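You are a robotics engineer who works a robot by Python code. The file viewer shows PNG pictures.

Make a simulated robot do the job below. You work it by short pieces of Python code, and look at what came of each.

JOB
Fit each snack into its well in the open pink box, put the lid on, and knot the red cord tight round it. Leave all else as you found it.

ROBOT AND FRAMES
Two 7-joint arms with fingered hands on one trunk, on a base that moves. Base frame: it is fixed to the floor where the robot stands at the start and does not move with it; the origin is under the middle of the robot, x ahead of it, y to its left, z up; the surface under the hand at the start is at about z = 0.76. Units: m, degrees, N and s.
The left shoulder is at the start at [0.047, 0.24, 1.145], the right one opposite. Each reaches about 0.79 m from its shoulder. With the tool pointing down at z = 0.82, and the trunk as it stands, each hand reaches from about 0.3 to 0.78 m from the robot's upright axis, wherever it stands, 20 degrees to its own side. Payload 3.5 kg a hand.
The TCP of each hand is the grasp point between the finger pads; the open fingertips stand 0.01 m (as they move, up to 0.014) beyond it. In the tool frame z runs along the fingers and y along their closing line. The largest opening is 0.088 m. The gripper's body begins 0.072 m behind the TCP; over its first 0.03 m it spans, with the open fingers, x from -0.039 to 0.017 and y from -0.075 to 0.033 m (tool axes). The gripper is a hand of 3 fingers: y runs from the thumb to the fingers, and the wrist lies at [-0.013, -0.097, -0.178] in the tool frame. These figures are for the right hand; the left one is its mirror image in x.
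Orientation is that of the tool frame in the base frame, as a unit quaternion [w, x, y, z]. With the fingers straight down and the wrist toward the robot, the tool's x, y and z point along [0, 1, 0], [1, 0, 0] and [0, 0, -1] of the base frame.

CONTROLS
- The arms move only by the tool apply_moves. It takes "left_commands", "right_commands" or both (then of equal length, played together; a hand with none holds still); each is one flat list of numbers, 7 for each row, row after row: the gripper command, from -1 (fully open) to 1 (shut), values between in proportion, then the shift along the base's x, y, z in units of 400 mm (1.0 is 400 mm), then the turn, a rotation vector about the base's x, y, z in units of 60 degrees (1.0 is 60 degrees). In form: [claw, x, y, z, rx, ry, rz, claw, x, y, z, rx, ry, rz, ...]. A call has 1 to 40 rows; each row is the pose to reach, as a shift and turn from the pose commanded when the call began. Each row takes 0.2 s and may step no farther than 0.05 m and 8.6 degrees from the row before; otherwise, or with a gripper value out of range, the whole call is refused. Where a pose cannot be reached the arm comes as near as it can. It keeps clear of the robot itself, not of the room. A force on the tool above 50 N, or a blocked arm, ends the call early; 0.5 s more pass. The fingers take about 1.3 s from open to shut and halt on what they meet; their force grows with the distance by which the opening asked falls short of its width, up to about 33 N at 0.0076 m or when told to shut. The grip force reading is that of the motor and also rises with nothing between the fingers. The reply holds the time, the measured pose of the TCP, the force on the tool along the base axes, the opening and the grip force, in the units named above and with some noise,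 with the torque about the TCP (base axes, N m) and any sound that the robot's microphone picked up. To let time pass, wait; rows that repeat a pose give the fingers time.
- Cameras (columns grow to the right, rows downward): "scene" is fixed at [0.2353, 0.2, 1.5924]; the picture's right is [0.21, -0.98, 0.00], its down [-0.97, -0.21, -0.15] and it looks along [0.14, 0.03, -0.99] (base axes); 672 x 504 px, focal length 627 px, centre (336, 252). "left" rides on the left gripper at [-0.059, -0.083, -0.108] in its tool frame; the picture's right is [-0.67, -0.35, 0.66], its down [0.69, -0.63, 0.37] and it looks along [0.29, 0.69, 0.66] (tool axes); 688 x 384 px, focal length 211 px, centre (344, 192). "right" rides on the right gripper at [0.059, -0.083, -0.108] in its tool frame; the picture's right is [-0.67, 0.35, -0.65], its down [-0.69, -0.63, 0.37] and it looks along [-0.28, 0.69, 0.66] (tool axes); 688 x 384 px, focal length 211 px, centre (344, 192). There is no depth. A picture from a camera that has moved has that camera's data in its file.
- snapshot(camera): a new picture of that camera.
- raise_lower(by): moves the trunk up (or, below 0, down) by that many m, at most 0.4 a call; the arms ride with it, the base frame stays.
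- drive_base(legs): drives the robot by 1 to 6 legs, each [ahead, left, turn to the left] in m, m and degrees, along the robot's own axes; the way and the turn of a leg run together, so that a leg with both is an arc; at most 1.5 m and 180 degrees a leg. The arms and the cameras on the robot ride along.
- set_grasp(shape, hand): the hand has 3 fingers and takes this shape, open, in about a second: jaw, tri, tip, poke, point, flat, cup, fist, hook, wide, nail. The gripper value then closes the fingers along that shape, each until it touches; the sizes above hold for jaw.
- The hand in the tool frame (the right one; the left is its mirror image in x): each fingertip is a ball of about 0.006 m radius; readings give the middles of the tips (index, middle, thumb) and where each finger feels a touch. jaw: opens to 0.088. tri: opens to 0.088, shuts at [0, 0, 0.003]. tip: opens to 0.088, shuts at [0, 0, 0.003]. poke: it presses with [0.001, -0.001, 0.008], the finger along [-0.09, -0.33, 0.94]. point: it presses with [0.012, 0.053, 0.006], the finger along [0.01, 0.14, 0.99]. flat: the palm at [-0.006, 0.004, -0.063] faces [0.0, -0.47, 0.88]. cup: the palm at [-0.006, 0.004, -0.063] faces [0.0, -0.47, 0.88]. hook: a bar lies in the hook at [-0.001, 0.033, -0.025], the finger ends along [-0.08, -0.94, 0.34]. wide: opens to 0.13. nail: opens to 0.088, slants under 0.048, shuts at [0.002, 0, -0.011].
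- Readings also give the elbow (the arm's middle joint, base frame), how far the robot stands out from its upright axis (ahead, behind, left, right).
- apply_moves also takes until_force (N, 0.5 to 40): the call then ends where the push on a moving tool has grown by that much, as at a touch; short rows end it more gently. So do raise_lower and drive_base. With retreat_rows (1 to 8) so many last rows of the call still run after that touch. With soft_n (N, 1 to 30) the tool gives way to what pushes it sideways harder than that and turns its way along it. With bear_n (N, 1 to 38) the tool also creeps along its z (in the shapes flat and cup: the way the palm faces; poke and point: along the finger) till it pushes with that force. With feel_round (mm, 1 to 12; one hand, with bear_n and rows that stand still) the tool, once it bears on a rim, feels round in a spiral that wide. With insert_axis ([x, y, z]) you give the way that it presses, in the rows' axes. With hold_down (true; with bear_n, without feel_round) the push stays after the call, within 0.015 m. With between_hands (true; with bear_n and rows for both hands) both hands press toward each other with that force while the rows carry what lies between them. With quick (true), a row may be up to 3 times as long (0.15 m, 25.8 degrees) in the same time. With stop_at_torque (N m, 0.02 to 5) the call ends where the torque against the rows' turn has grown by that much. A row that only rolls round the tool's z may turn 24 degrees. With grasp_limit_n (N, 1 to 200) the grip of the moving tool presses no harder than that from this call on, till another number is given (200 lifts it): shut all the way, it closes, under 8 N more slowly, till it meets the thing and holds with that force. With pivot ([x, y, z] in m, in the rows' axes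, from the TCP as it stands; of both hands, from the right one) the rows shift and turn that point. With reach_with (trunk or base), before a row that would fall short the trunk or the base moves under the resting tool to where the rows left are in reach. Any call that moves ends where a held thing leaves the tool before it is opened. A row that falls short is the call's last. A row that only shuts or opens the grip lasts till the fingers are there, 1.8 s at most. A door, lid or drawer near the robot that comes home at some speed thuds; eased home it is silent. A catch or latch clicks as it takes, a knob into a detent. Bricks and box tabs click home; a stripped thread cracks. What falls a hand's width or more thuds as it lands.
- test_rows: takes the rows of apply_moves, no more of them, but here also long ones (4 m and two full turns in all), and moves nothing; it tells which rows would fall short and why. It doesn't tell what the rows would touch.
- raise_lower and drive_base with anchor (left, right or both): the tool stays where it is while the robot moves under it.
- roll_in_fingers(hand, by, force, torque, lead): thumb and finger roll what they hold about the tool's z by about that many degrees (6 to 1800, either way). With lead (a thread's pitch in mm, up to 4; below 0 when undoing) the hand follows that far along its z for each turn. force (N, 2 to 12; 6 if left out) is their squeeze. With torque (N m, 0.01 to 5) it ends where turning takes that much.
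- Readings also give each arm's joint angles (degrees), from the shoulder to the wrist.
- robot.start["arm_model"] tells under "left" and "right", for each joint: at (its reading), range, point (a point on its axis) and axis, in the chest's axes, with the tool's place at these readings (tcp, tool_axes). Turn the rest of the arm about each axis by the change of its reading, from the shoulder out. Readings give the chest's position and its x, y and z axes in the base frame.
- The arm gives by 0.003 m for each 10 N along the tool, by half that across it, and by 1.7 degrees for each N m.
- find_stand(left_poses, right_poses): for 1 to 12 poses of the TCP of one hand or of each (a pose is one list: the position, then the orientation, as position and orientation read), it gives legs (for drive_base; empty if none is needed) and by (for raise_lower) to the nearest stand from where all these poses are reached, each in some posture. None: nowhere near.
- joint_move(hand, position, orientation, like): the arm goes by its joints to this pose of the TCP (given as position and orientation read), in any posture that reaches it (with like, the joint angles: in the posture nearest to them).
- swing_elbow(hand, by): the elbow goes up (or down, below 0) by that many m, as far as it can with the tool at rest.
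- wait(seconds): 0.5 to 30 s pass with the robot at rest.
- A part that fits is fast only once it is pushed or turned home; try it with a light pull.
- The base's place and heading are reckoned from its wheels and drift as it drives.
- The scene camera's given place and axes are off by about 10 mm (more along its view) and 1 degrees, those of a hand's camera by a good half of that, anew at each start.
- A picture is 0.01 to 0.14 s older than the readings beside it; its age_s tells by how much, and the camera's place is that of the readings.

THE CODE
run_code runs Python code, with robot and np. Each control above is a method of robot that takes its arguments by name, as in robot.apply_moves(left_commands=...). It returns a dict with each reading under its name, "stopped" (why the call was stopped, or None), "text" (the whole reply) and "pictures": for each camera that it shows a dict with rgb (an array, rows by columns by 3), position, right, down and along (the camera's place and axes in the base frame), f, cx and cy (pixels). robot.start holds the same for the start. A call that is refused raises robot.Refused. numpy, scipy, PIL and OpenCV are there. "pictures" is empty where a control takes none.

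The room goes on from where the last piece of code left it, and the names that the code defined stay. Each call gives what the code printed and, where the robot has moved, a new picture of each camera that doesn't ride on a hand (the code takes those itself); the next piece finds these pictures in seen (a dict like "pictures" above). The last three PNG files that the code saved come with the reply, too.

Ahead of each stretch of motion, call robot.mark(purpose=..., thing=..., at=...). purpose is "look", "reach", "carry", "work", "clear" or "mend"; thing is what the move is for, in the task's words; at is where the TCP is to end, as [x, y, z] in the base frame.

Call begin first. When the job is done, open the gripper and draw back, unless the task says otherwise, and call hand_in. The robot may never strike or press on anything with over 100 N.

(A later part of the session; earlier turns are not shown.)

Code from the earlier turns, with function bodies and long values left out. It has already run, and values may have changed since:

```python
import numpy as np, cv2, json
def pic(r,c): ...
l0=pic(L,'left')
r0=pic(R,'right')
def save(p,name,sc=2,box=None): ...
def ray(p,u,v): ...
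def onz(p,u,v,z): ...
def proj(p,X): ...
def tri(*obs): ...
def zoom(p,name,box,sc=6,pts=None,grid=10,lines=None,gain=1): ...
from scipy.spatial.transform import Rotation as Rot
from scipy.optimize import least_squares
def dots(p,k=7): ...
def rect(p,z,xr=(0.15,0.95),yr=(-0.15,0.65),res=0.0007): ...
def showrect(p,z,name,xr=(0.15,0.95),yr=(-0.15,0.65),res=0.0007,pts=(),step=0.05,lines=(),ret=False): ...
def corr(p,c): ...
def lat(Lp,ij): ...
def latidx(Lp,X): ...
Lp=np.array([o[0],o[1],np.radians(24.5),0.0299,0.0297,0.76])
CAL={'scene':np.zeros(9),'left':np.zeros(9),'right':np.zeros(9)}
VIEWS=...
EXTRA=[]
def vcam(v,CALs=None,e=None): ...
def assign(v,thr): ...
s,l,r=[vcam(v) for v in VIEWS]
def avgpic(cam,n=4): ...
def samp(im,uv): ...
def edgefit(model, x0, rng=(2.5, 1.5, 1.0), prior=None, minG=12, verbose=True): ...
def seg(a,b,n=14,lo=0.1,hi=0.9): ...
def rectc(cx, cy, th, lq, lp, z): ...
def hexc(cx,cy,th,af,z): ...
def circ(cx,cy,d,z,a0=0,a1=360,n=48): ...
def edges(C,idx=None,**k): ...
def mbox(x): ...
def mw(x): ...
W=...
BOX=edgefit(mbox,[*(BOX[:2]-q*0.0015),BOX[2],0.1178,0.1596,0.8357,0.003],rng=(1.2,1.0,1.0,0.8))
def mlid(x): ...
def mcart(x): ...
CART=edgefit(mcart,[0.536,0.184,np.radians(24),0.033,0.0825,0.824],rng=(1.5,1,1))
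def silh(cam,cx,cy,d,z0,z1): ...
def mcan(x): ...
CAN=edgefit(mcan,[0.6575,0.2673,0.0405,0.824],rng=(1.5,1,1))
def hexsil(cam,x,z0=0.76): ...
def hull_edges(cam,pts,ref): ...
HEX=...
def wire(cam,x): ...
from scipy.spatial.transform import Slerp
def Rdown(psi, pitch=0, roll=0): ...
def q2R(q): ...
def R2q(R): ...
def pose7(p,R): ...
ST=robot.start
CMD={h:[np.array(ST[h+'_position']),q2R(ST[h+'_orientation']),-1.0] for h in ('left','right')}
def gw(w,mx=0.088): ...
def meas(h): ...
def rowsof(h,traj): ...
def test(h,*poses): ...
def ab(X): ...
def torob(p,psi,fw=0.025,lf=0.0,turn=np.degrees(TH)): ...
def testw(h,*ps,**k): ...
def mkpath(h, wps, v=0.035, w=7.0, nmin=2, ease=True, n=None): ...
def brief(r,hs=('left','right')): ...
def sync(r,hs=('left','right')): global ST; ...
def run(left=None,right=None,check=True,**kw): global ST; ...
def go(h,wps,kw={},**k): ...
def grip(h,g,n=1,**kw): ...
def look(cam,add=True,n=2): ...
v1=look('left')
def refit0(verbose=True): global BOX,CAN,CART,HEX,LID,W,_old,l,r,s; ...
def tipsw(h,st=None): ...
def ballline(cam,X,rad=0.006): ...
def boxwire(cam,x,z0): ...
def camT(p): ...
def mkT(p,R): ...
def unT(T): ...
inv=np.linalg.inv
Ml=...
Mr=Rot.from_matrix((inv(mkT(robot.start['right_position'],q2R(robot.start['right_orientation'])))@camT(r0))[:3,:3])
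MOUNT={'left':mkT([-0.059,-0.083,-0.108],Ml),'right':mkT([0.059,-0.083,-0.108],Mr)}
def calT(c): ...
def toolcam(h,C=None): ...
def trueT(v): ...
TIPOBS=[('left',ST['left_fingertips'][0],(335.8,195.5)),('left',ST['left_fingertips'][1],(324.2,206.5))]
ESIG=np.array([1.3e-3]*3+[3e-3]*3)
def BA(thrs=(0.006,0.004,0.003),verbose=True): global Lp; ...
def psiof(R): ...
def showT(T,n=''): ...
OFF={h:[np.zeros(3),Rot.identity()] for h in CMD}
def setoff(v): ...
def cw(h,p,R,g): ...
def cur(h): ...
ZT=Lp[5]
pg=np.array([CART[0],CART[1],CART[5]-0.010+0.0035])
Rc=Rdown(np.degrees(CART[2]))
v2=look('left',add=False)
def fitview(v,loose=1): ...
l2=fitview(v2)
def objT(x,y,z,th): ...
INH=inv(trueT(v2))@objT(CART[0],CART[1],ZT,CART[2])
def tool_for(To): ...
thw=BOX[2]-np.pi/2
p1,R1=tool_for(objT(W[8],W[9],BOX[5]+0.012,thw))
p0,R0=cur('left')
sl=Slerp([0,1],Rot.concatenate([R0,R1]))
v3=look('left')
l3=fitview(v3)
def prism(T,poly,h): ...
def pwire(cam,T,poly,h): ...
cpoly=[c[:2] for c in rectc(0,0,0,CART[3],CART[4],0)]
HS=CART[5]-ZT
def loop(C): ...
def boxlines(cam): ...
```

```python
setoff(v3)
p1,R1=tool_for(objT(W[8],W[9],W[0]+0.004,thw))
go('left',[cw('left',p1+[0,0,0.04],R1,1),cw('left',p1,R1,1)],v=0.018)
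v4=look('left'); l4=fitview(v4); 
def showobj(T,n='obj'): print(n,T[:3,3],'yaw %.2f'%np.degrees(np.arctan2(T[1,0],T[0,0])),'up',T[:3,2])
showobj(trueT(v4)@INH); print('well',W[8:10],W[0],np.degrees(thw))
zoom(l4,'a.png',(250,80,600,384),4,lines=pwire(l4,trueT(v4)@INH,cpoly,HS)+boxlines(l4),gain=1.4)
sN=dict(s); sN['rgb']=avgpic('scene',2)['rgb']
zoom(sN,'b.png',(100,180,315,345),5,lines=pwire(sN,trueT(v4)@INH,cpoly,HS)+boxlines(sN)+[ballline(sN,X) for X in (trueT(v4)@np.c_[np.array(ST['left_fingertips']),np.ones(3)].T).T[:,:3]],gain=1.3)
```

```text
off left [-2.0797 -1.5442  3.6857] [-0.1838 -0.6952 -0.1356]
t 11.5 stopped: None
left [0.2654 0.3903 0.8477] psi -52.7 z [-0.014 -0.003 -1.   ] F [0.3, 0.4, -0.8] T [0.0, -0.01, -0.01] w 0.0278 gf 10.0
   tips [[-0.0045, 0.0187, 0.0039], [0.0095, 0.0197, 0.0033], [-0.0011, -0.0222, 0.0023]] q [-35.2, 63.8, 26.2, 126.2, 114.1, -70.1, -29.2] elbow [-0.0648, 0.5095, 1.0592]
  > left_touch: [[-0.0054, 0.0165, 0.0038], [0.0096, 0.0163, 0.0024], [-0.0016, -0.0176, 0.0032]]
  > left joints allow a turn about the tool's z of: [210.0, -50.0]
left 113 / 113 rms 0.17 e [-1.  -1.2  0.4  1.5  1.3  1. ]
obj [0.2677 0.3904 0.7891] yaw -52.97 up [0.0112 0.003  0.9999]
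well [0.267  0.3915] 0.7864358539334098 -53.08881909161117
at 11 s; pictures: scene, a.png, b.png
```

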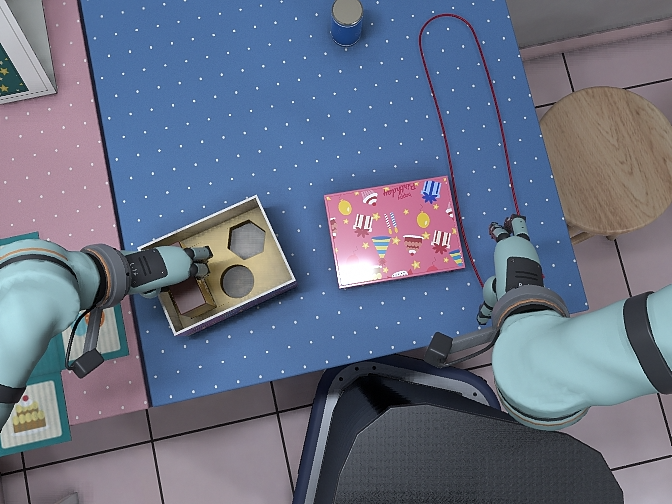

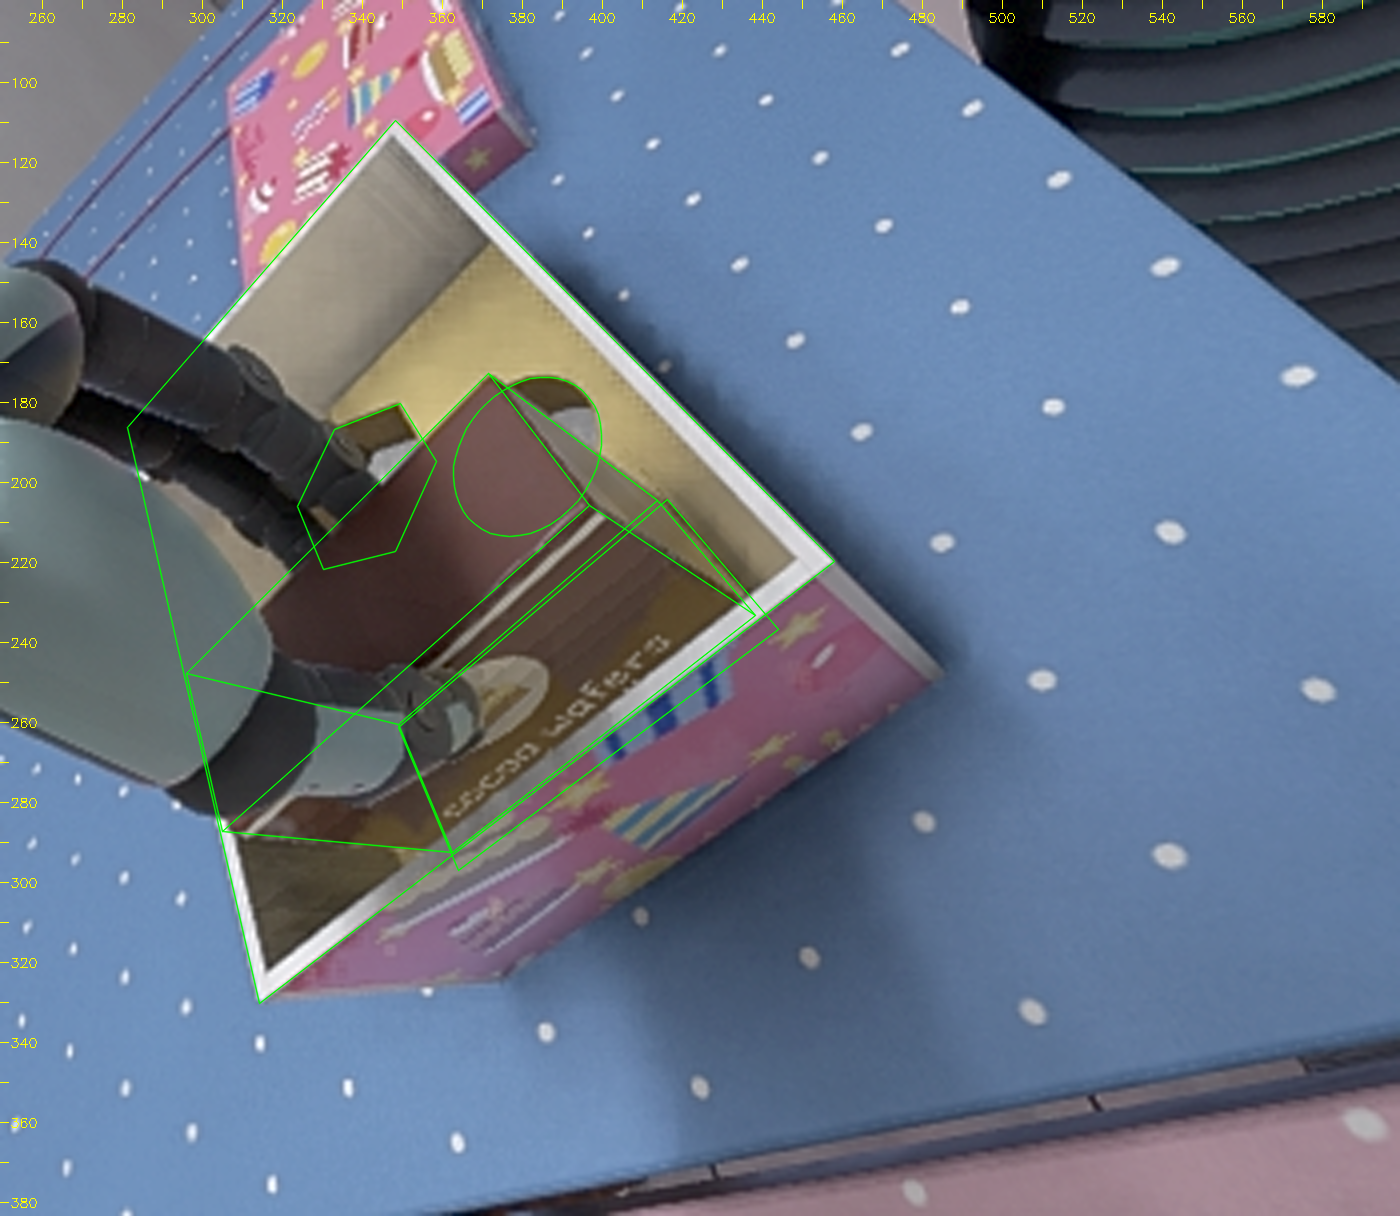

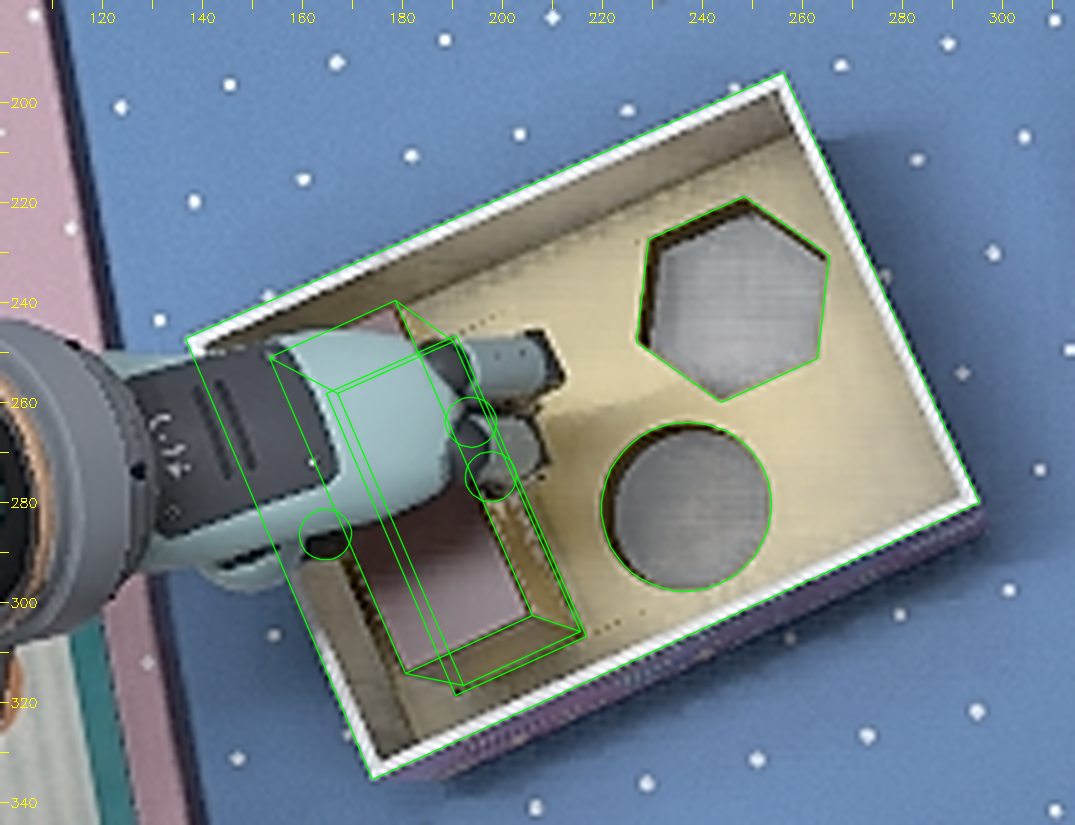

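```python
setoff(v4)
To=trueT(v4)@INH
d=np.array([W[8]-To[0,3],W[9]-To[1,3],0]); p0,R0,_=CMD['left']
dz=To[2,3]-(W[0]-0.008)
run(left=[(p0+d,R0,1),(p0+d-[0,0,0.003],R0,1)]+[(p0+d-[0,0,z],R0,1) for z in np.linspace(0.006,dz,3)],until_force=2.0)
v5=look('left',add=False); l5=fitview(v5); showobj(trueT(v5)@INH)
zoom(l5,'a.png',(270,140,480,330),6,lines=pwire(l5,trueT(v5)@INH,cpoly,HS)[:1]+boxlines(l5)[:1],gain=1.4)
```

```text
off left [-0.7627 -2.4672  2.3459] [-0.3572 -0.0514 -0.0091]
t 13.0 stopped: None
left [0.2663 0.3907 0.8366] psi -52.7 z [-0.014 -0.003 -1.   ] F [0.4, 0.6, -0.8] T [-0.01, -0.02, 0.0] w 0.0278 gf 9.8
   tips [[-0.0045, 0.0187, 0.0039], [0.0095, 0.0197, 0.0033], [-0.0011, -0.0222, 0.0023]] q [-34.4, 62.8, 24.3, 125.3, 112.8, -69.6, -30.4] elbow [-0.0671, 0.5082, 1.0557]
  > left_touch: [[-0.0051, 0.0156, 0.0044], [0.0093, 0.0157, 0.0031], [-0.0011, -0.0184, 0.003]]
  > left joints allow a turn about the tool's z of: [220.0, -60.0]
left 104 / 104 rms 0.17 e [-2.3  0.1  0.9 -1.2  0.4  0.2]
obj [0.2667 0.3904 0.7786] yaw -52.94 up [0.0108 0.0034 0.9999]
at 13 s; pictures: scene, a.png
```

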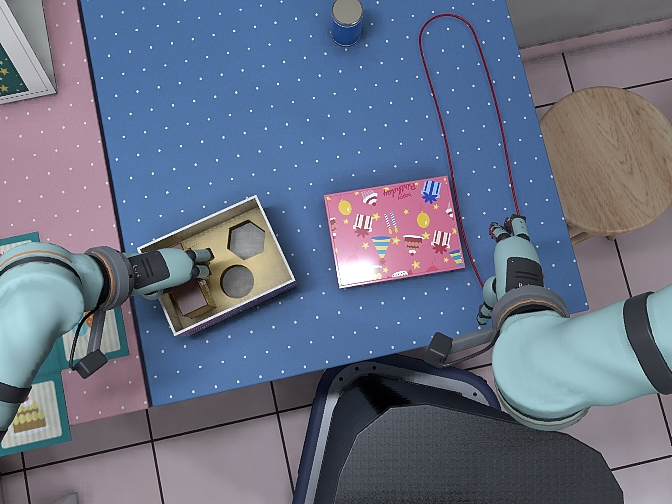

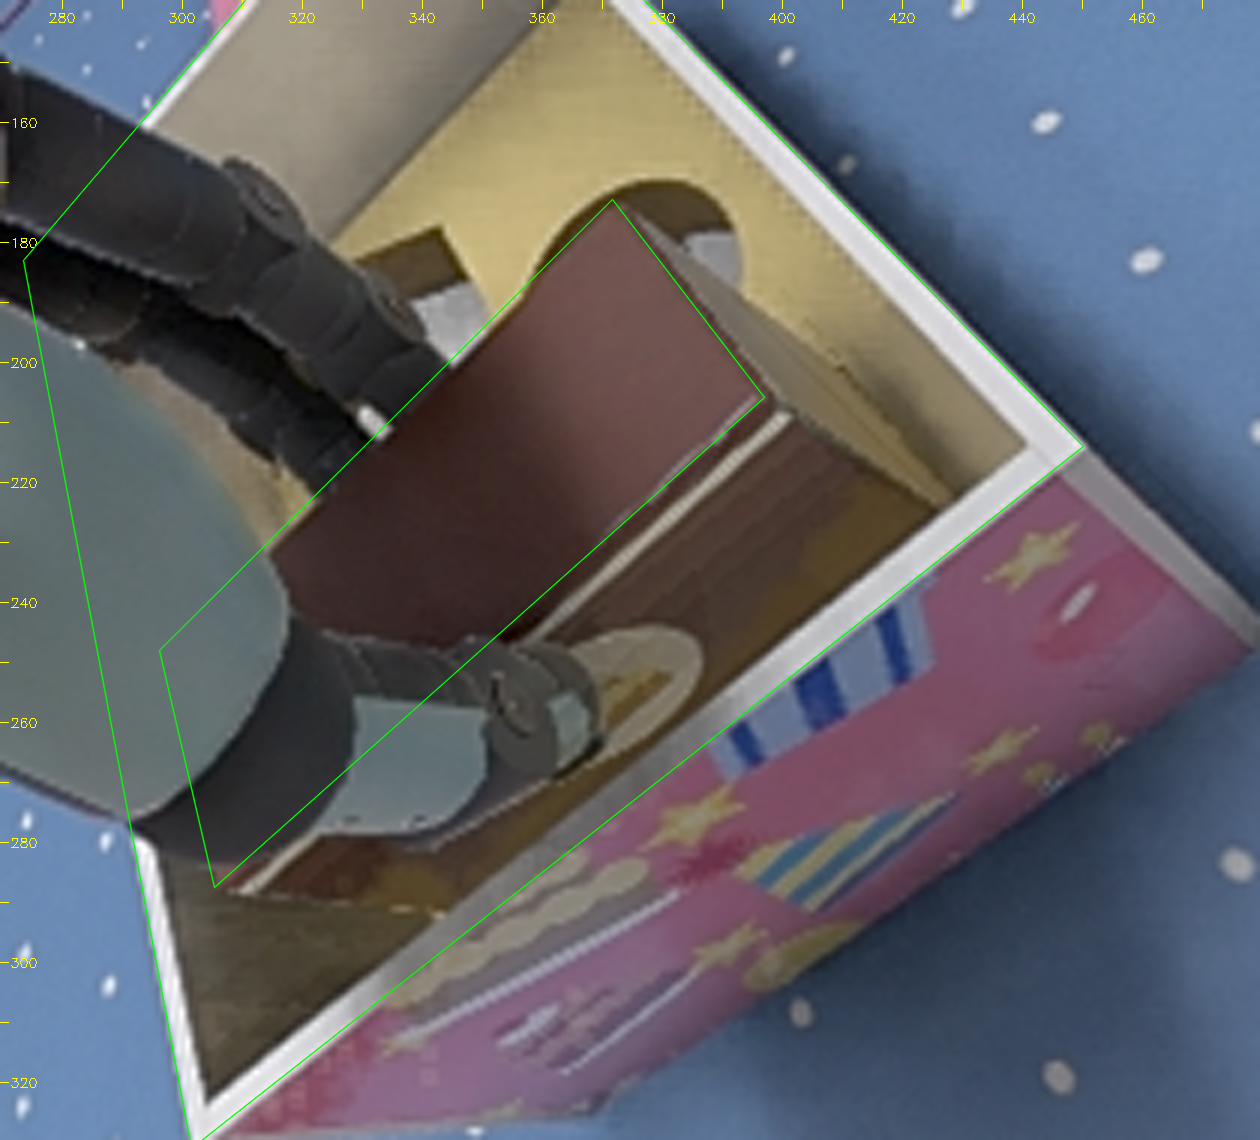

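```python
setoff(v5)
robot.mark(purpose='clear',thing='snack (brown carton)',at=list(cur('left')[0]))
grip('left',gw(0.038))
v6=look('left',add=False); l6=fitview(v6)
zoom(l6,'a.png',(270,140,480,330),5,lines=pwire(l6,objT(W[8],W[9],ZT+0.003,thw),cpoly,HS)[:1]+boxlines(l6)[:1],gain=1.4)
pc=np.array([CAN[0],CAN[1],CAN[3]-0.010+0.003])
for psi in (0,-10,-20):
    test('left',(CMD['left'][0]+[0,0,0.05],CMD['left'][1]),(pc+[-0.03,0,0.06],Rdown(psi)),(pc,Rdown(psi)),([W[5],W[6],0.92],Rdown(-53)),([W[5],W[6],0.82],Rdown(-53)))
```

```text
off left [-1.0731 -3.5614  2.5005] [-0.3768 -0.0752  0.0143]
t 14.1 stopped: None
left [0.2664 0.3908 0.8368] psi -52.7 z [-0.014 -0.003 -1.   ] F [-0.2, -0.5, 0.6] T [0.02, 0.03, 0.01] w 0.0361 gf 0.1
   tips [[-0.0044, 0.0255, 0.0044], [0.0083, 0.0245, 0.0026], [-0.0006, -0.0256, 0.0033]] q [-34.4, 62.8, 24.4, 125.3, 112.8, -69.6, -30.4] elbow [-0.0625, 0.5089, 1.0521]
  > left_mean force: [-0.09, 0.18, -0.26]
  > right_mean force: [-0.14, 0.02, -0.05]
  > left joints allow a turn about the tool's z of: [220.0, -60.0]
left 111 / 111 rms 0.18 e [-2.1  0.4  1.3 -1.2  0.4  0.2]
left every row is in reach
left fingertips at the last pose, as now bent (base frame): [[0.291, 0.309, 0.817], [0.301, 0.319, 0.818], [0.263, 0.352, 0.818]]
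left every row is in reach
left fingertips at the last pose, as now bent (base frame): [[0.291, 0.309, 0.817], [0.301, 0.319, 0.818], [0.263, 0.352, 0.818]]
left every row is in reach
left fingertips at the last pose, as now bent (base frame): [[0.291, 0.309, 0.817], [0.301, 0.319, 0.818], [0.263, 0.352, 0.818]]
at 14 s; pictures: scene, a.png
```

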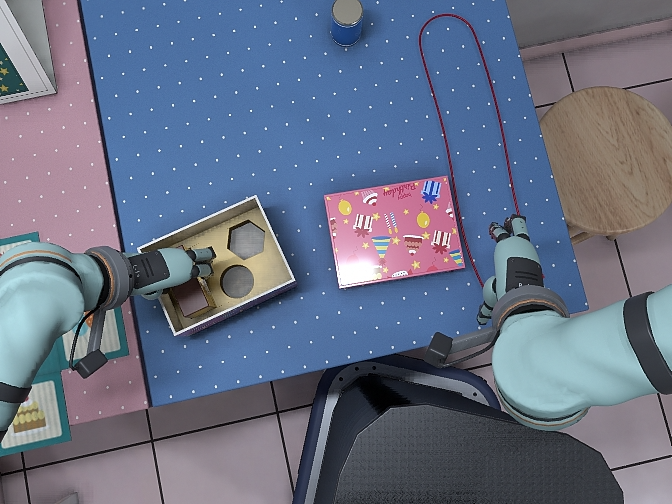

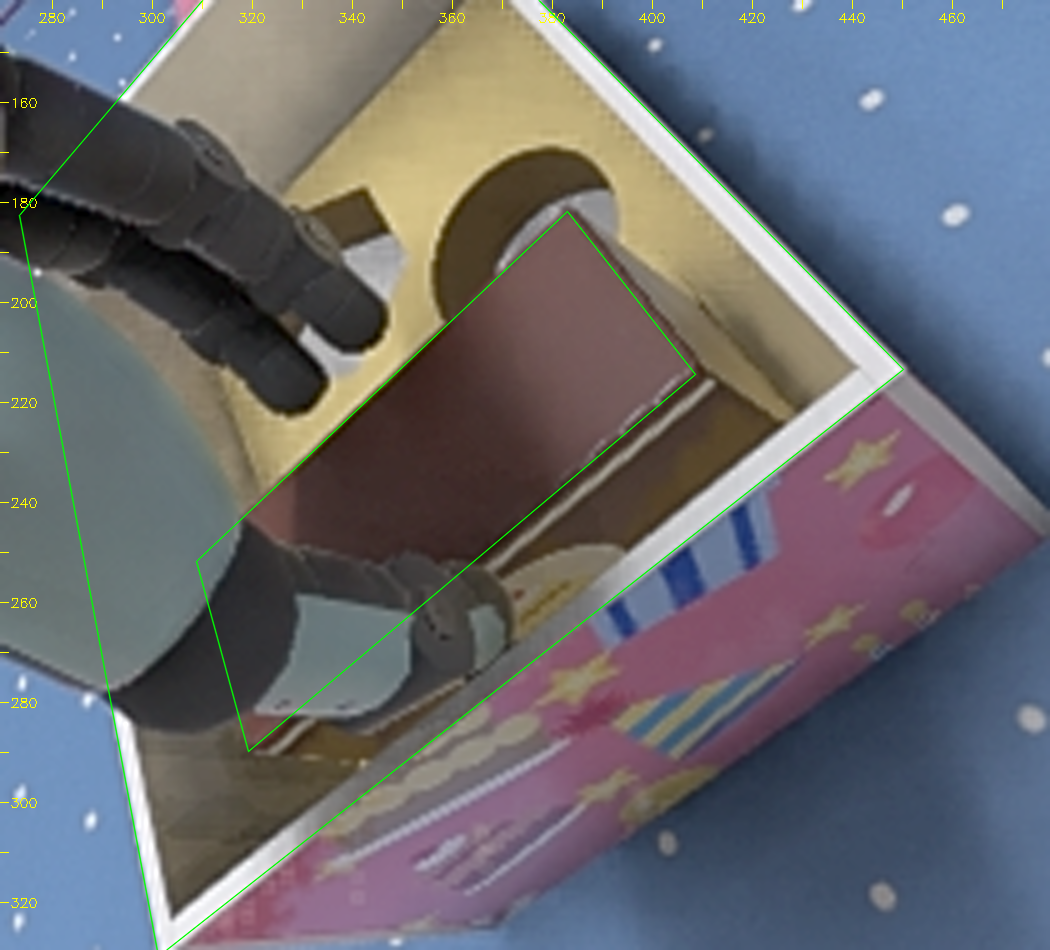

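```python
Rn=Rdown(-5)
robot.mark(purpose='reach',thing='snack (blue can)',at=list(pc))
p0,R0=cur('left')
go('left',[cw('left',p0+[0.003,-0.002,0.03],R0,gw(0.038)),cw('left',[0.42,0.35,0.90],Rdown(-35),gw(0.058)),cw('left',pc+[-0.03,0.005,0.06],Rdown(-8),gw(0.062)),cw('left',pc+[0,0,0.032],Rn,gw(0.062))])
v7=look('left'); l7=fitview(v7); BA(); refit0(); l7=vcam(v7); ZT=Lp[5]; showT(trueT(v7),'true')
canpoly=circ(0,0,CAN[2],0,n=33)[:-1,:2]
zoom(l7,'a.png',(270,120,480,330),5,lines=pwire(l7,objT(CAN[0],CAN[1],ZT,0),canpoly,CAN[3]-ZT)+wire(l7,HEX),gain=1.4)
```

```text
t 17.7 stopped: None
left [0.6557 0.2716 0.8526] psi -4.9 z [ 0.     0.008 -1.   ] F [-0.3, 0.0, -0.4] T [0.02, -0.01, -0.01] w 0.0648 gf 0.0
   tips [[-0.0051, 0.0365, 0.0035], [0.0097, 0.037, 0.0025], [0.0007, -0.0375, 0.0023]] q [54.0, 44.1, -34.2, 74.2, 64.2, -73.3, 44.9] elbow [0.2924, 0.3996, 1.0147]
  > left joints allow a turn about the tool's z of: [60.0, -90.0]
left 90 / 91 rms 0.15 e [-0.8  0.6 -1.9 -2.7  3.8 -0.4]
lattice [0.4879 0.2956 0.4277 0.03   0.0298 0.761 ] 24.503786966610093
scene [-6.6733 -3.5453 -8.0027] [-0.8015  0.9343  0.0424] [-0.0001 -0.4994 -0.4981]
left [2.8713 1.1777 0.6909] [ 0.3018 -0.1827 -0.0715] [-0.0005 -0.4612 -0.5695]
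right [-0.0752  0.2615 -8.9929] [ 0.0756 -0.41   -0.1853] [-0.0007 -0.4745 -0.4745]
scene 220 222 rms 0.12 [-0. -0. -0. -0.  0.  0.]
left 145 152 rms 0.09 [-0.8  0.2 -0.1  1.4 -0.9 -0.4]
right 114 126 rms 0.10 [-0.   0.  -0.3  0.3 -1.5 -0.7]
left 124 125 rms 0.13 [ 1.5  0.5  1.3  0.4 -0.1 -0.1]
left 124 124 rms 0.14 [ 1.  -0.1 -0.6 -0.7 -0.8 -1.1]
left 107 109 rms 0.13 [-0.8 -0.1  0.4  0.2 -3.7  0.5]
left 113 113 rms 0.17 [-0.  -0.3  0.   1.6  1.1  1. ]
left 90 91 rms 0.14 [-0.8  0.5 -0.7 -2.4  3.5 -0.5]
BOX [0.2931 0.3564 0.6439 0.1181 0.1599 0.8369 0.0031]
W [0.7855 0.3366 0.3352 0.6446 0.0476 0.2808 0.3346 0.0441 0.2662 0.3925 0.6417 0.0862 0.0365]
LID [0.3893 0.1479 0.3754 0.126  0.1679 0.7839]
CART [0.5341 0.1858 0.4232 0.0327 0.0832 0.8262]
CAN [0.6577 0.2693 0.0406 0.8269]
HEX [0.8091 0.2028 0.3252 0.0438 0.8272]
true [0.6536 0.271  0.8528] psi -5.25 z [-0.0044  0.009  -1.    ]
at 18 s; pictures: scene, a.png
```

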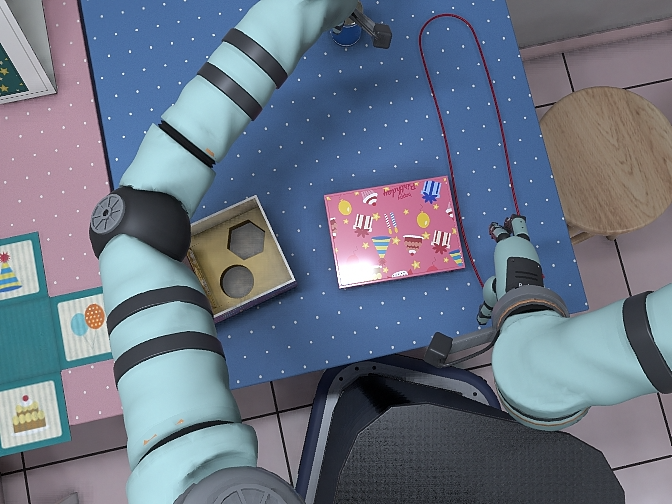

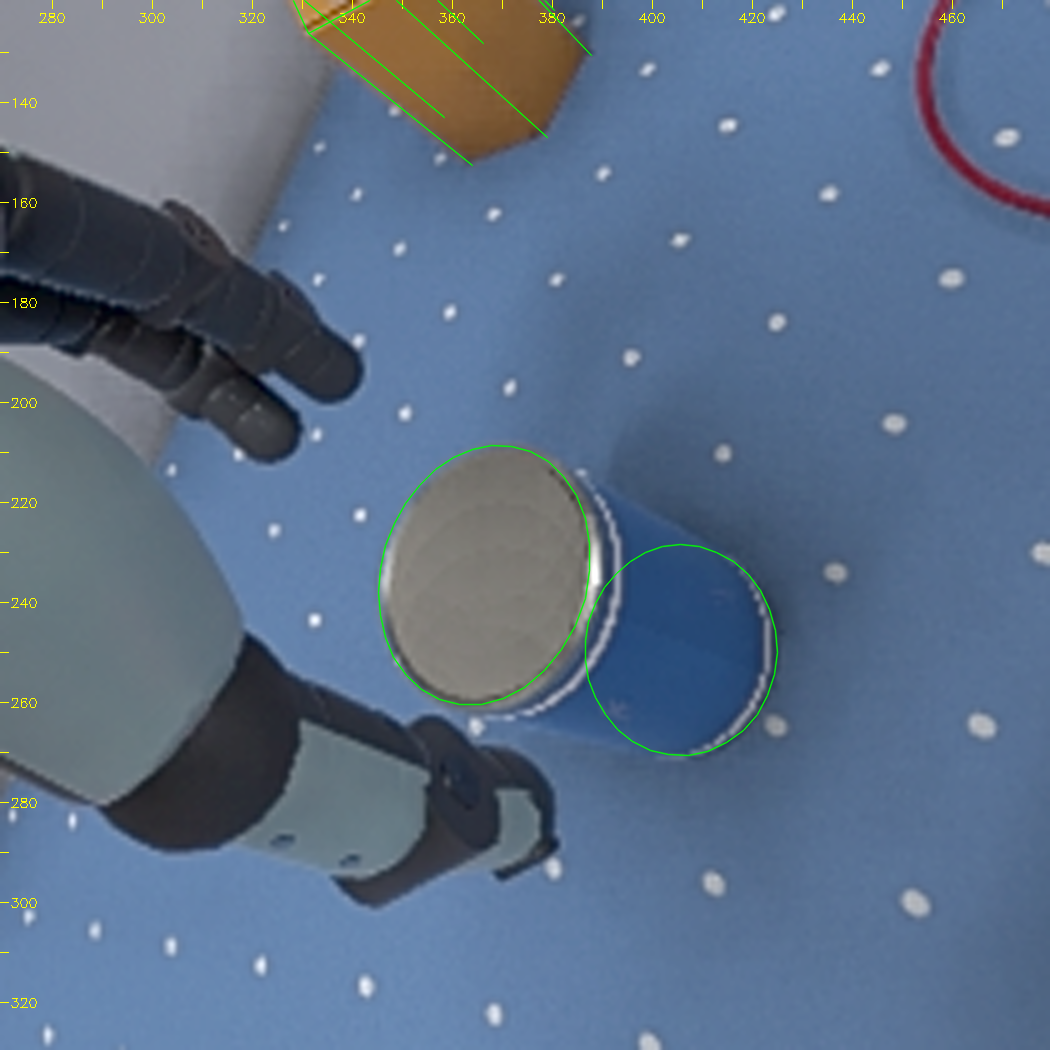

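```python
setoff(v7)
pc=np.array([CAN[0],CAN[1],CAN[3]-0.012+0.003])-Rn.apply([0.001,-0.0005,0])
go('left',[cw('left',pc+[0,0,0.018],Rn,gw(0.06)),cw('left',pc,Rn,gw(0.056))],v=0.018)
grip('left',1.0,grasp_limit_n=10)
v8=look('left',add=False); l8=fitview(v8); showT(trueT(v8),'true')
def mcan1(cam,H,d):
    def m(x):
        e,a=silh(cam,x[0],x[1],d,x[2]+0.004,x[2]+H-0.012)
        return [(cam,k) for k in e]+[(cam,circ(x[0],x[1],d,x[2]+H,a-80,a+80,20)),(cam,circ(x[0],x[1],d,x[2],a+100,a+260,20))]
    return m
HC=CAN[3]-ZT
x=edgefit(mcan1(l8,HC,CAN[2]),[CAN[0],CAN[1],ZT],rng=(3,2,1),prior=lambda x:(x[2]-ZT)*5000); print(x)
INH=inv(trueT(v8))@objT(x[0],x[1],ZT,np.radians(-5)); print(INH[:3,3])
zoom(l8,'a.png',(270,120,480,330),5,lines=pwire(l8,trueT(v8)@INH,canpoly,HC),gain=1.4)
```

```text
off left [-4.1802 -1.6336  2.6321] [ 0.1362  0.1775 -0.2336]
t 18.6 stopped: None
left [0.6595 0.2686 0.8161] psi -4.5 z [ 0.004 -0.004 -1.   ] F [-0.5, 0.0, 0.1] T [0.04, 0.02, 0.0] w 0.0552 gf 0.0
   tips [[-0.0045, 0.0339, 0.0039], [0.0096, 0.0326, 0.003], [-0.0002, -0.0314, 0.003]] q [52.9, 41.0, -35.2, 68.6, 60.4, -67.0, 41.9] elbow [0.2921, 0.3861, 1.0044]
  > left joints allow a turn about the tool's z of: [50.0, -80.0]
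t 19.9 stopped: None
left [0.6597 0.2683 0.8161] psi -4.5 z [ 0.004 -0.004 -1.   ] F [-0.6, -0.1, 1.6] T [-0.03, 0.04, -0.05] w 0.035 gf 8.4
   tips [[-0.005, 0.0236, 0.004], [0.0101, 0.0233, 0.0041], [0.0004, -0.0252, 0.0031]] q [52.9, 40.9, -35.2, 68.6, 60.4, -67.0, 41.9] elbow [0.2903, 0.3859, 1.0042]
  > left_mean force: [-0.08, 0.23, 0.09]
  > left_touch: [[-0.0039, 0.0201, 0.0034], [0.0077, 0.0206, 0.0026], [0.0014, -0.0199, 0.0028]]
  > right_mean force: [0.06, -0.04, -0.16]
  > left joints allow a turn about the tool's z of: [50.0, -80.0]
left 83 / 84 rms 0.17 e [-1.1 -0.2 -1.1  0.2 -0.6 -0.2]
true [0.6597 0.2686 0.8169] psi -4.69 z [ 0.0028 -0.0012 -1.    ]
n 32 med 0.3 rms 0.42
[0.6593 0.2683 0.7609]
[-0.0003 -0.0005  0.0559]
at 20 s; pictures: scene, a.png
```

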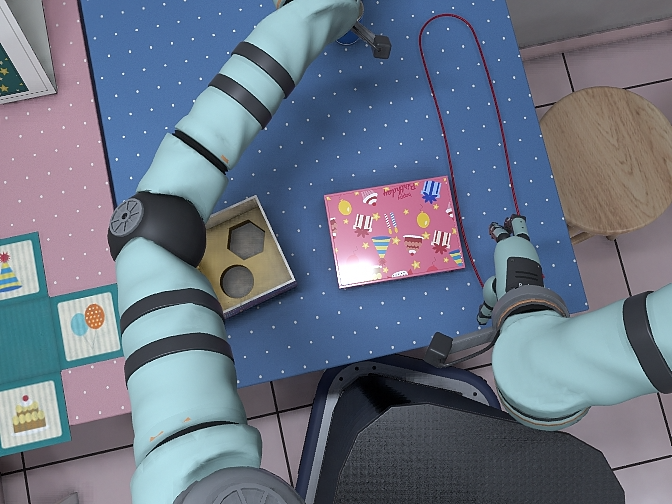

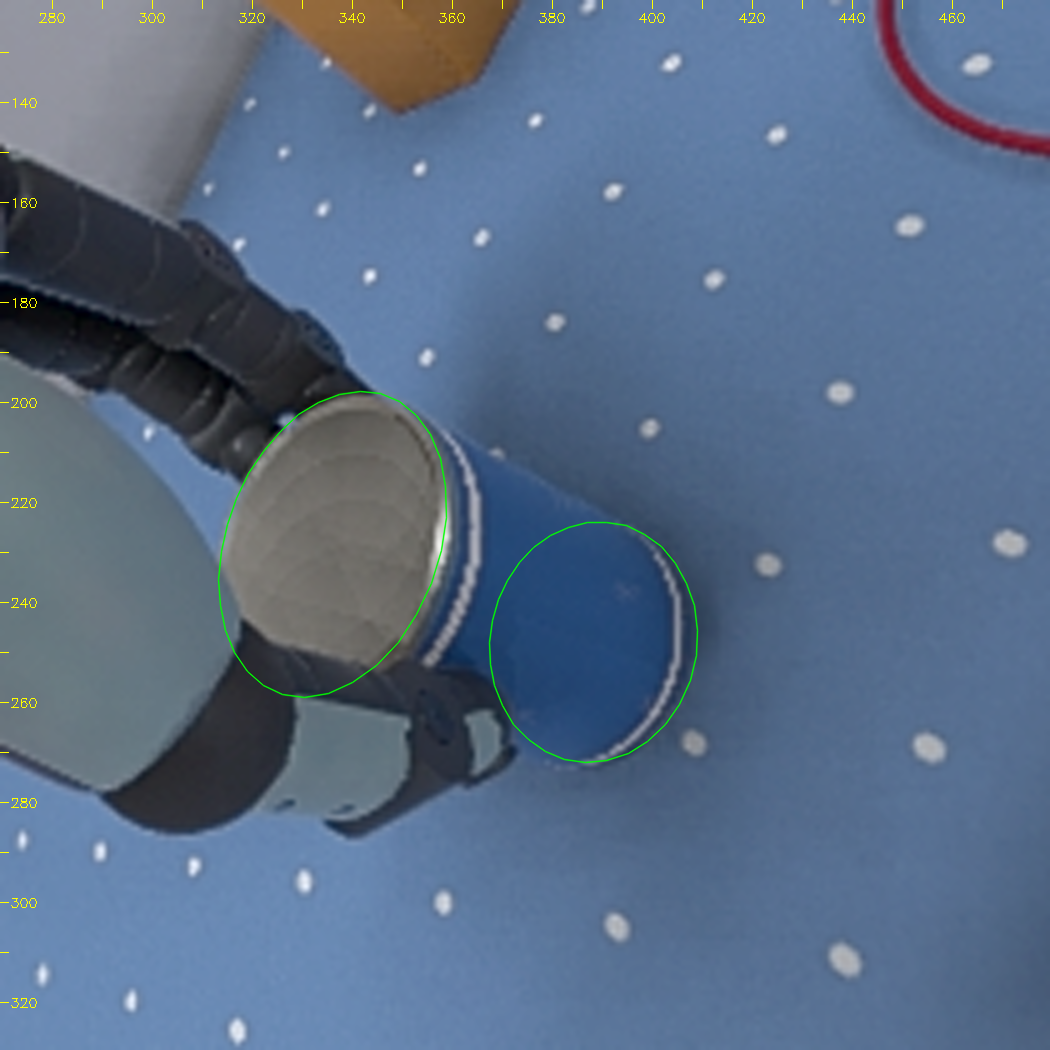

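```python
VIEWS.append(v8)
setoff(v8); p0,R0=cur('left'); w0=cw('left',p0+[-0.004,0.001,0.03],R0,1)
OFF['left']=[np.array([-0.0012,-0.0022,0.0023]),Rot.from_rotvec(np.radians([-0.3,-0.2,0]))]
p1,R1=tool_for(objT(W[5],W[6],W[0]+0.010,np.radians(-53)))
robot.mark(purpose='carry',thing='snack (blue can)',at=list(p1-[0,0,0.025]))
top=np.r_[p1[:2],p1[2]-0.010-W[0]+BOX[5]+0.012]
tr=mkpath('left',[w0,cw('left',[0.55,0.29,0.905],Rdown(-18),1),cw('left',[0.36,0.325,0.918],Rdown(-45),1),cw('left',top,R1,1)])
tr+=[cw('left',top+(p1-top)*k,R1,1) for k in (0.15,0.45,0.75,0.93,1)]
run(left=tr)
v9=look('left',add=False); l9=fitview(v9); To=trueT(v9)@INH; showobj(To); print(W[5:7],W[0])
zoom(l9,'a.png',(270,120,480,330),5,lines=pwire(l9,To,canpoly,HC)+boxlines(l9),gain=1.4)
sN=dict(s); sN['rgb']=avgpic('scene',2)['rgb']
zoom(sN,'b.png',(120,180,315,345),5,lines=pwire(sN,To,canpoly,HC)+boxlines(sN),gain=1.3)
```

```text
off left [-2.5787 -1.3121  1.6416] [0.0657 0.0197 0.0812]
t 24.3 stopped: None
left [0.2807 0.3358 0.8498] psi -52.8 z [ 0.002  0.001 -1.   ] F [0.3, -0.2, -0.4] T [-0.01, 0.0, 0.01] w 0.0351 gf 9.8
   tips [[-0.0047, 0.0228, 0.003], [0.0098, 0.0239, 0.0027], [0.0002, -0.0248, 0.0022]] q [-28.9, 66.1, 17.4, 133.7, 102.0, -64.9, -16.6] elbow [-0.0402, 0.5157, 1.0509]
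  > left_touch: [[-0.0052, 0.0191, 0.0032], [0.0085, 0.0191, 0.0025], [0.0003, -0.0207, 0.0019]]
  > left joints allow a turn about the tool's z of: [210.0, -30.0]
left 92 / 93 rms 0.18 e [-0.2 -0.4  0.4 -0.2 -1.1 -0.2]
obj [0.2805 0.3349 0.7942] yaw -53.15 up [-0.0021 -0.0016  1.    ]
[0.2808 0.3346] 0.7855105868861547
at 24 s; pictures: scene, a.png, b.png
```

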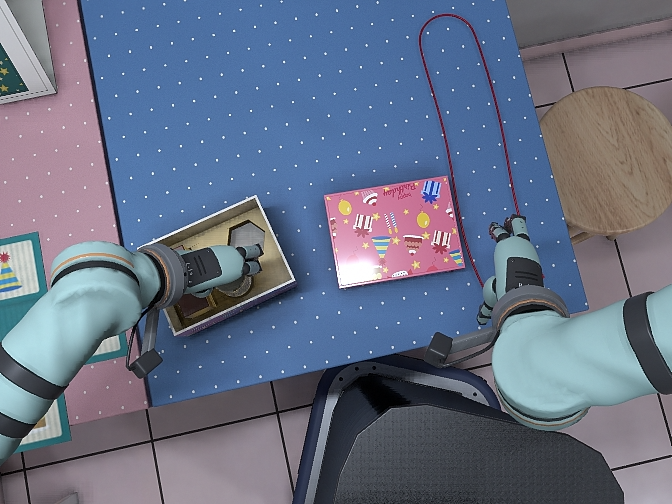

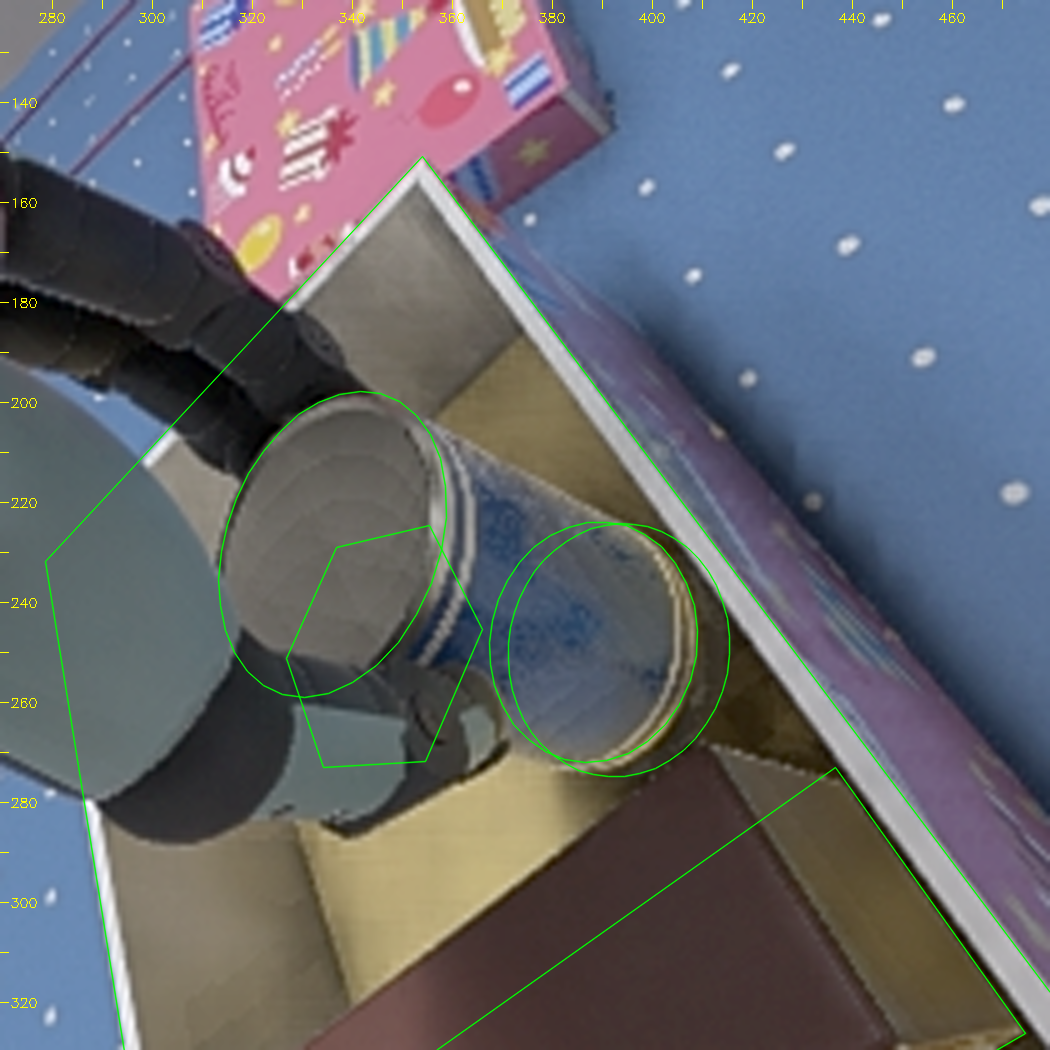

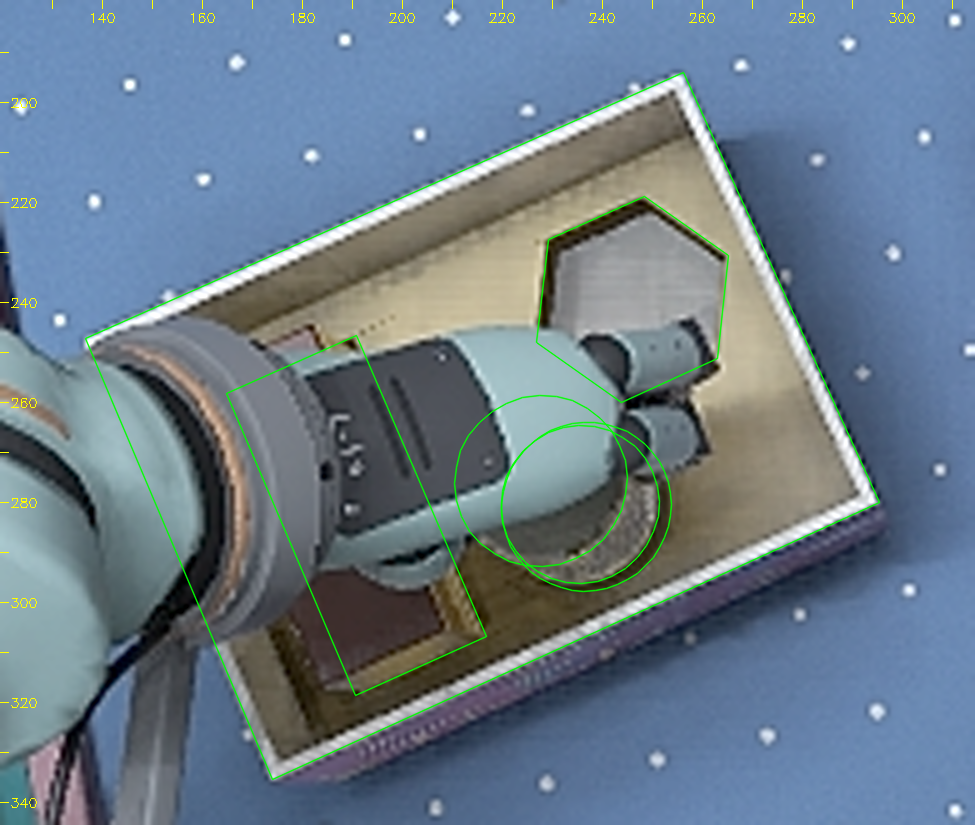

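```python
setoff(v9)
d=np.array([W[5]-To[0,3],W[6]-To[1,3],0])+CMD['left'][1].apply([0,0.0008,0]); d[2]=0; p0,R0,_=CMD['left']
dz=To[2,3]-(W[0]-0.0135)
r_=run(left=[(p0+d-[0,0,z],R0,1) for z in np.linspace(0.004,dz,5)],until_force=2.0)
if not r_['stopped']:
    robot.mark(purpose='clear',thing='snack (blue can)',at=list(cur('left')[0]))
    grip('left',gw(0.046))
v10=look('left',add=False); l10=fitview(v10)
zoom(l10,'a.png',(270,120,480,330),5,lines=pwire(l10,objT(W[5],W[6],ZT+0.003,0),canpoly,HC)[:1]+boxlines(l10)[:1],gain=1.4)
```

```text
off left [-1.6243 -1.9431  1.0099] [-0.2108 -0.3188 -0.1469]
t 25.8 stopped: None
left [0.2814 0.3349 0.8282] psi -52.8 z [ 0.002  0.001 -1.   ] F [0.1, -0.1, 0.4] T [0.0, 0.04, 0.0] w 0.0352 gf 6.6
   tips [[-0.0047, 0.0228, 0.003], [0.01, 0.0226, 0.003], [-0.0008, -0.0265, 0.0034]] q [-27.3, 64.0, 13.1, 131.8, 98.8, -63.8, -18.5] elbow [-0.0412, 0.513, 1.0417]
  > left_touch: [[-0.0031, 0.0202, 0.0026], [0.0082, 0.0187, 0.0029], [-0.0003, -0.021, 0.0029]]
  > left joints allow a turn about the tool's z of: [220.0, -40.0]
t 27.0 stopped: None
left [0.2816 0.3349 0.8284] psi -52.8 z [ 0.002  0.001 -1.   ] F [0.9, 1.5, -0.3] T [0.02, -0.02, -0.01] w 0.045 gf 0.0
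   tips [[-0.005, 0.0278, 0.0039], [0.0105, 0.0277, 0.0037], [-0.0002, -0.0297, 0.0035]] q [-27.3, 64.1, 13.2, 131.8, 98.9, -63.8, -18.5] elbow [-0.0393, 0.5137, 1.0393]
  > left_mean force: [-0.2, -0.01, -0.47]
  > right_mean force: [0.23, -0.1, 0.24]
  > left joints allow a turn about the tool's z of: [220.0, -40.0]
left 91 / 91 rms 0.21 e [ 0.2  1.4  1.2 -0.7 -0.3  0.7]
at 27 s; pictures: scene, a.png
```

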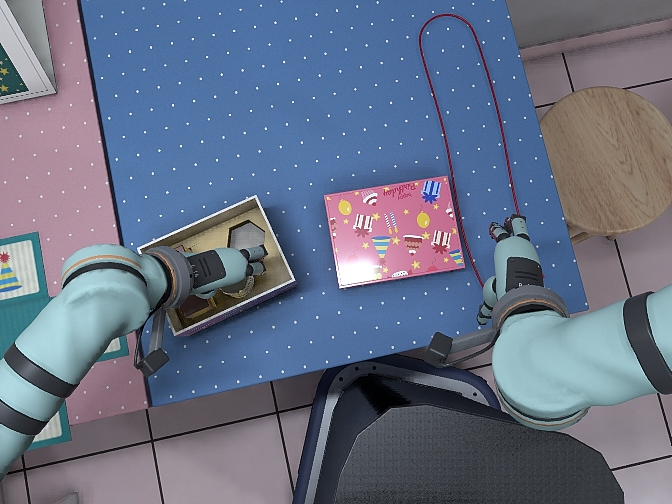

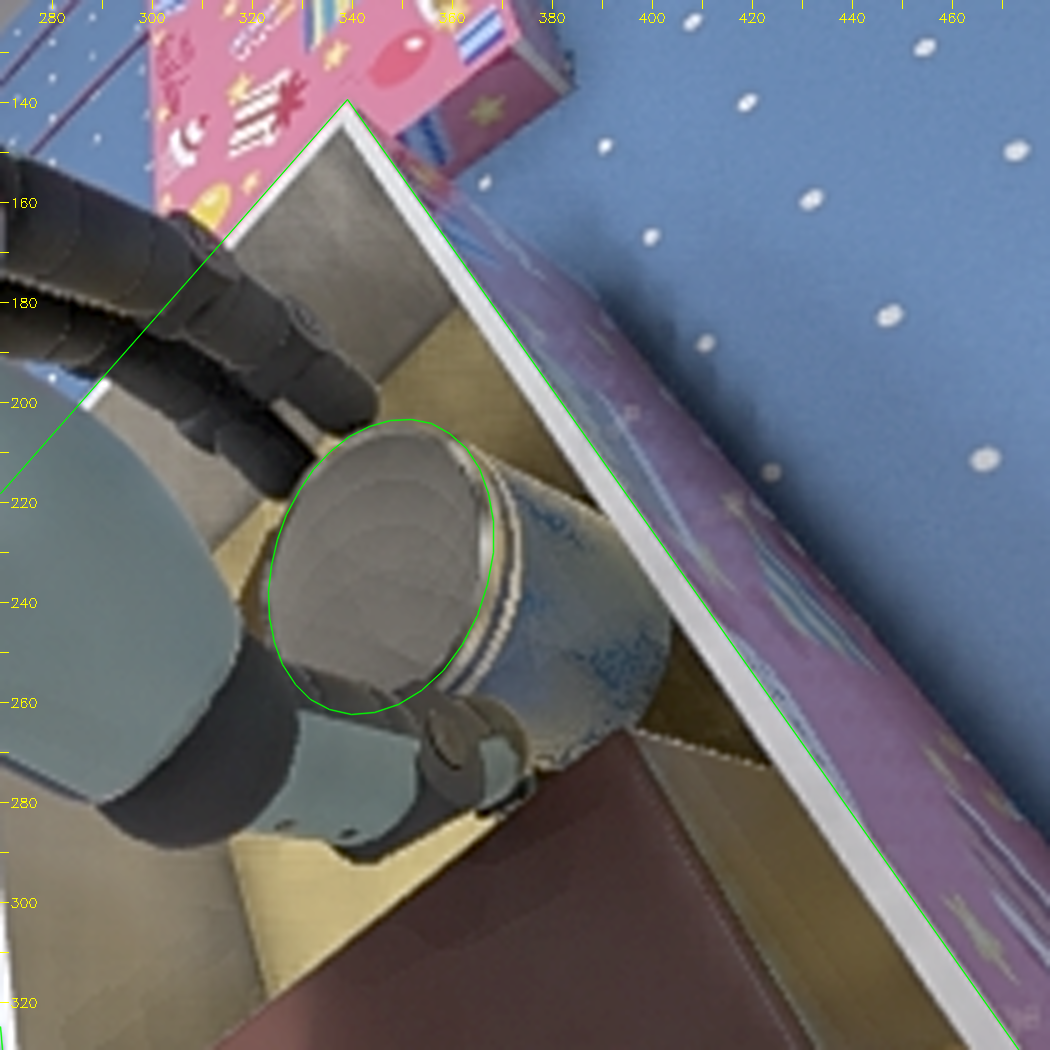

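```python
setoff(v10); p0,R0=cur('left')
robot.mark(purpose='clear',thing='snack (blue can)',at=[0.40,0.42,0.94])
go('left',[cw('left',p0+[0,0,0.035],R0,gw(0.046)),cw('left',[0.40,0.42,0.94],Rdown(-55),gw(0.046))])
robot.mark(purpose='reach',thing='snack (orange hexagonal box)',at=[0.809,0.203,0.85])
r_=robot.drive_base(legs=[[0.024,0.005,24.5]]); sync(r_); brief(r_); print(r_['robot x, y, heading'],r_['stands out'],r_['chest position'])
```

```text
off left [-1.7492 -1.894   2.5248] [-0.164  -0.3195 -0.1329]
t 29.3 stopped: None
left [0.3983 0.4215 0.9387] psi -54.6 z [-0.007  0.002 -1.   ] F [0.8, -0.6, 0.3] T [-0.02, 0.01, -0.01] w 0.0454 gf 0.1
   tips [[-0.0045, 0.0284, 0.0045], [0.0105, 0.0277, 0.0037], [-0.0002, -0.0297, 0.0035]] q [-5.1, 86.1, 11.7, 105.6, 133.4, -74.5, -27.0] elbow [0.0653, 0.5376, 1.1242]
  > left joints allow a turn about the tool's z of: [60.0, -150.0]
t 31.1 stopped: None
left [0.1998 0.561  0.9391] psi -29.1 z [-0.006 -0.001 -1.   ] F [0.2, 0.8, 0.2] T [0.03, 0.01, -0.01] w 0.0454 gf 0.1
   tips [[-0.0045, 0.0284, 0.0045], [0.0105, 0.0292, 0.004], [-0.0002, -0.0297, 0.0035]] q [-5.1, 86.0, 11.8, 105.7, 133.3, -74.4, -27.0] elbow [-0.1497, 0.5273, 1.1227]
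right [0.3085 0.1997 0.9275] psi 25.7 z [-0.004 -0.002 -1.   ] F [0.4, -0.7, -0.2] T [-0.02, 0.03, -0.01] w 0.0874 gf 0.0
   tips [[0.0055, 0.0491, 0.0023], [-0.009, 0.0498, 0.0031], [0.0001, -0.0498, 0.0013]] q [127.0, 18.9, -105.2, 125.9, -139.9, 87.6, -65.3] elbow [0.3981, 0.0117, 1.2963]
[0.021, 0.0117, 25.5] [0.446, 0.25, 0.606, 0.301] [0.0355, 0.0184, 1.1466]
at 31 s; pictures: scene
```

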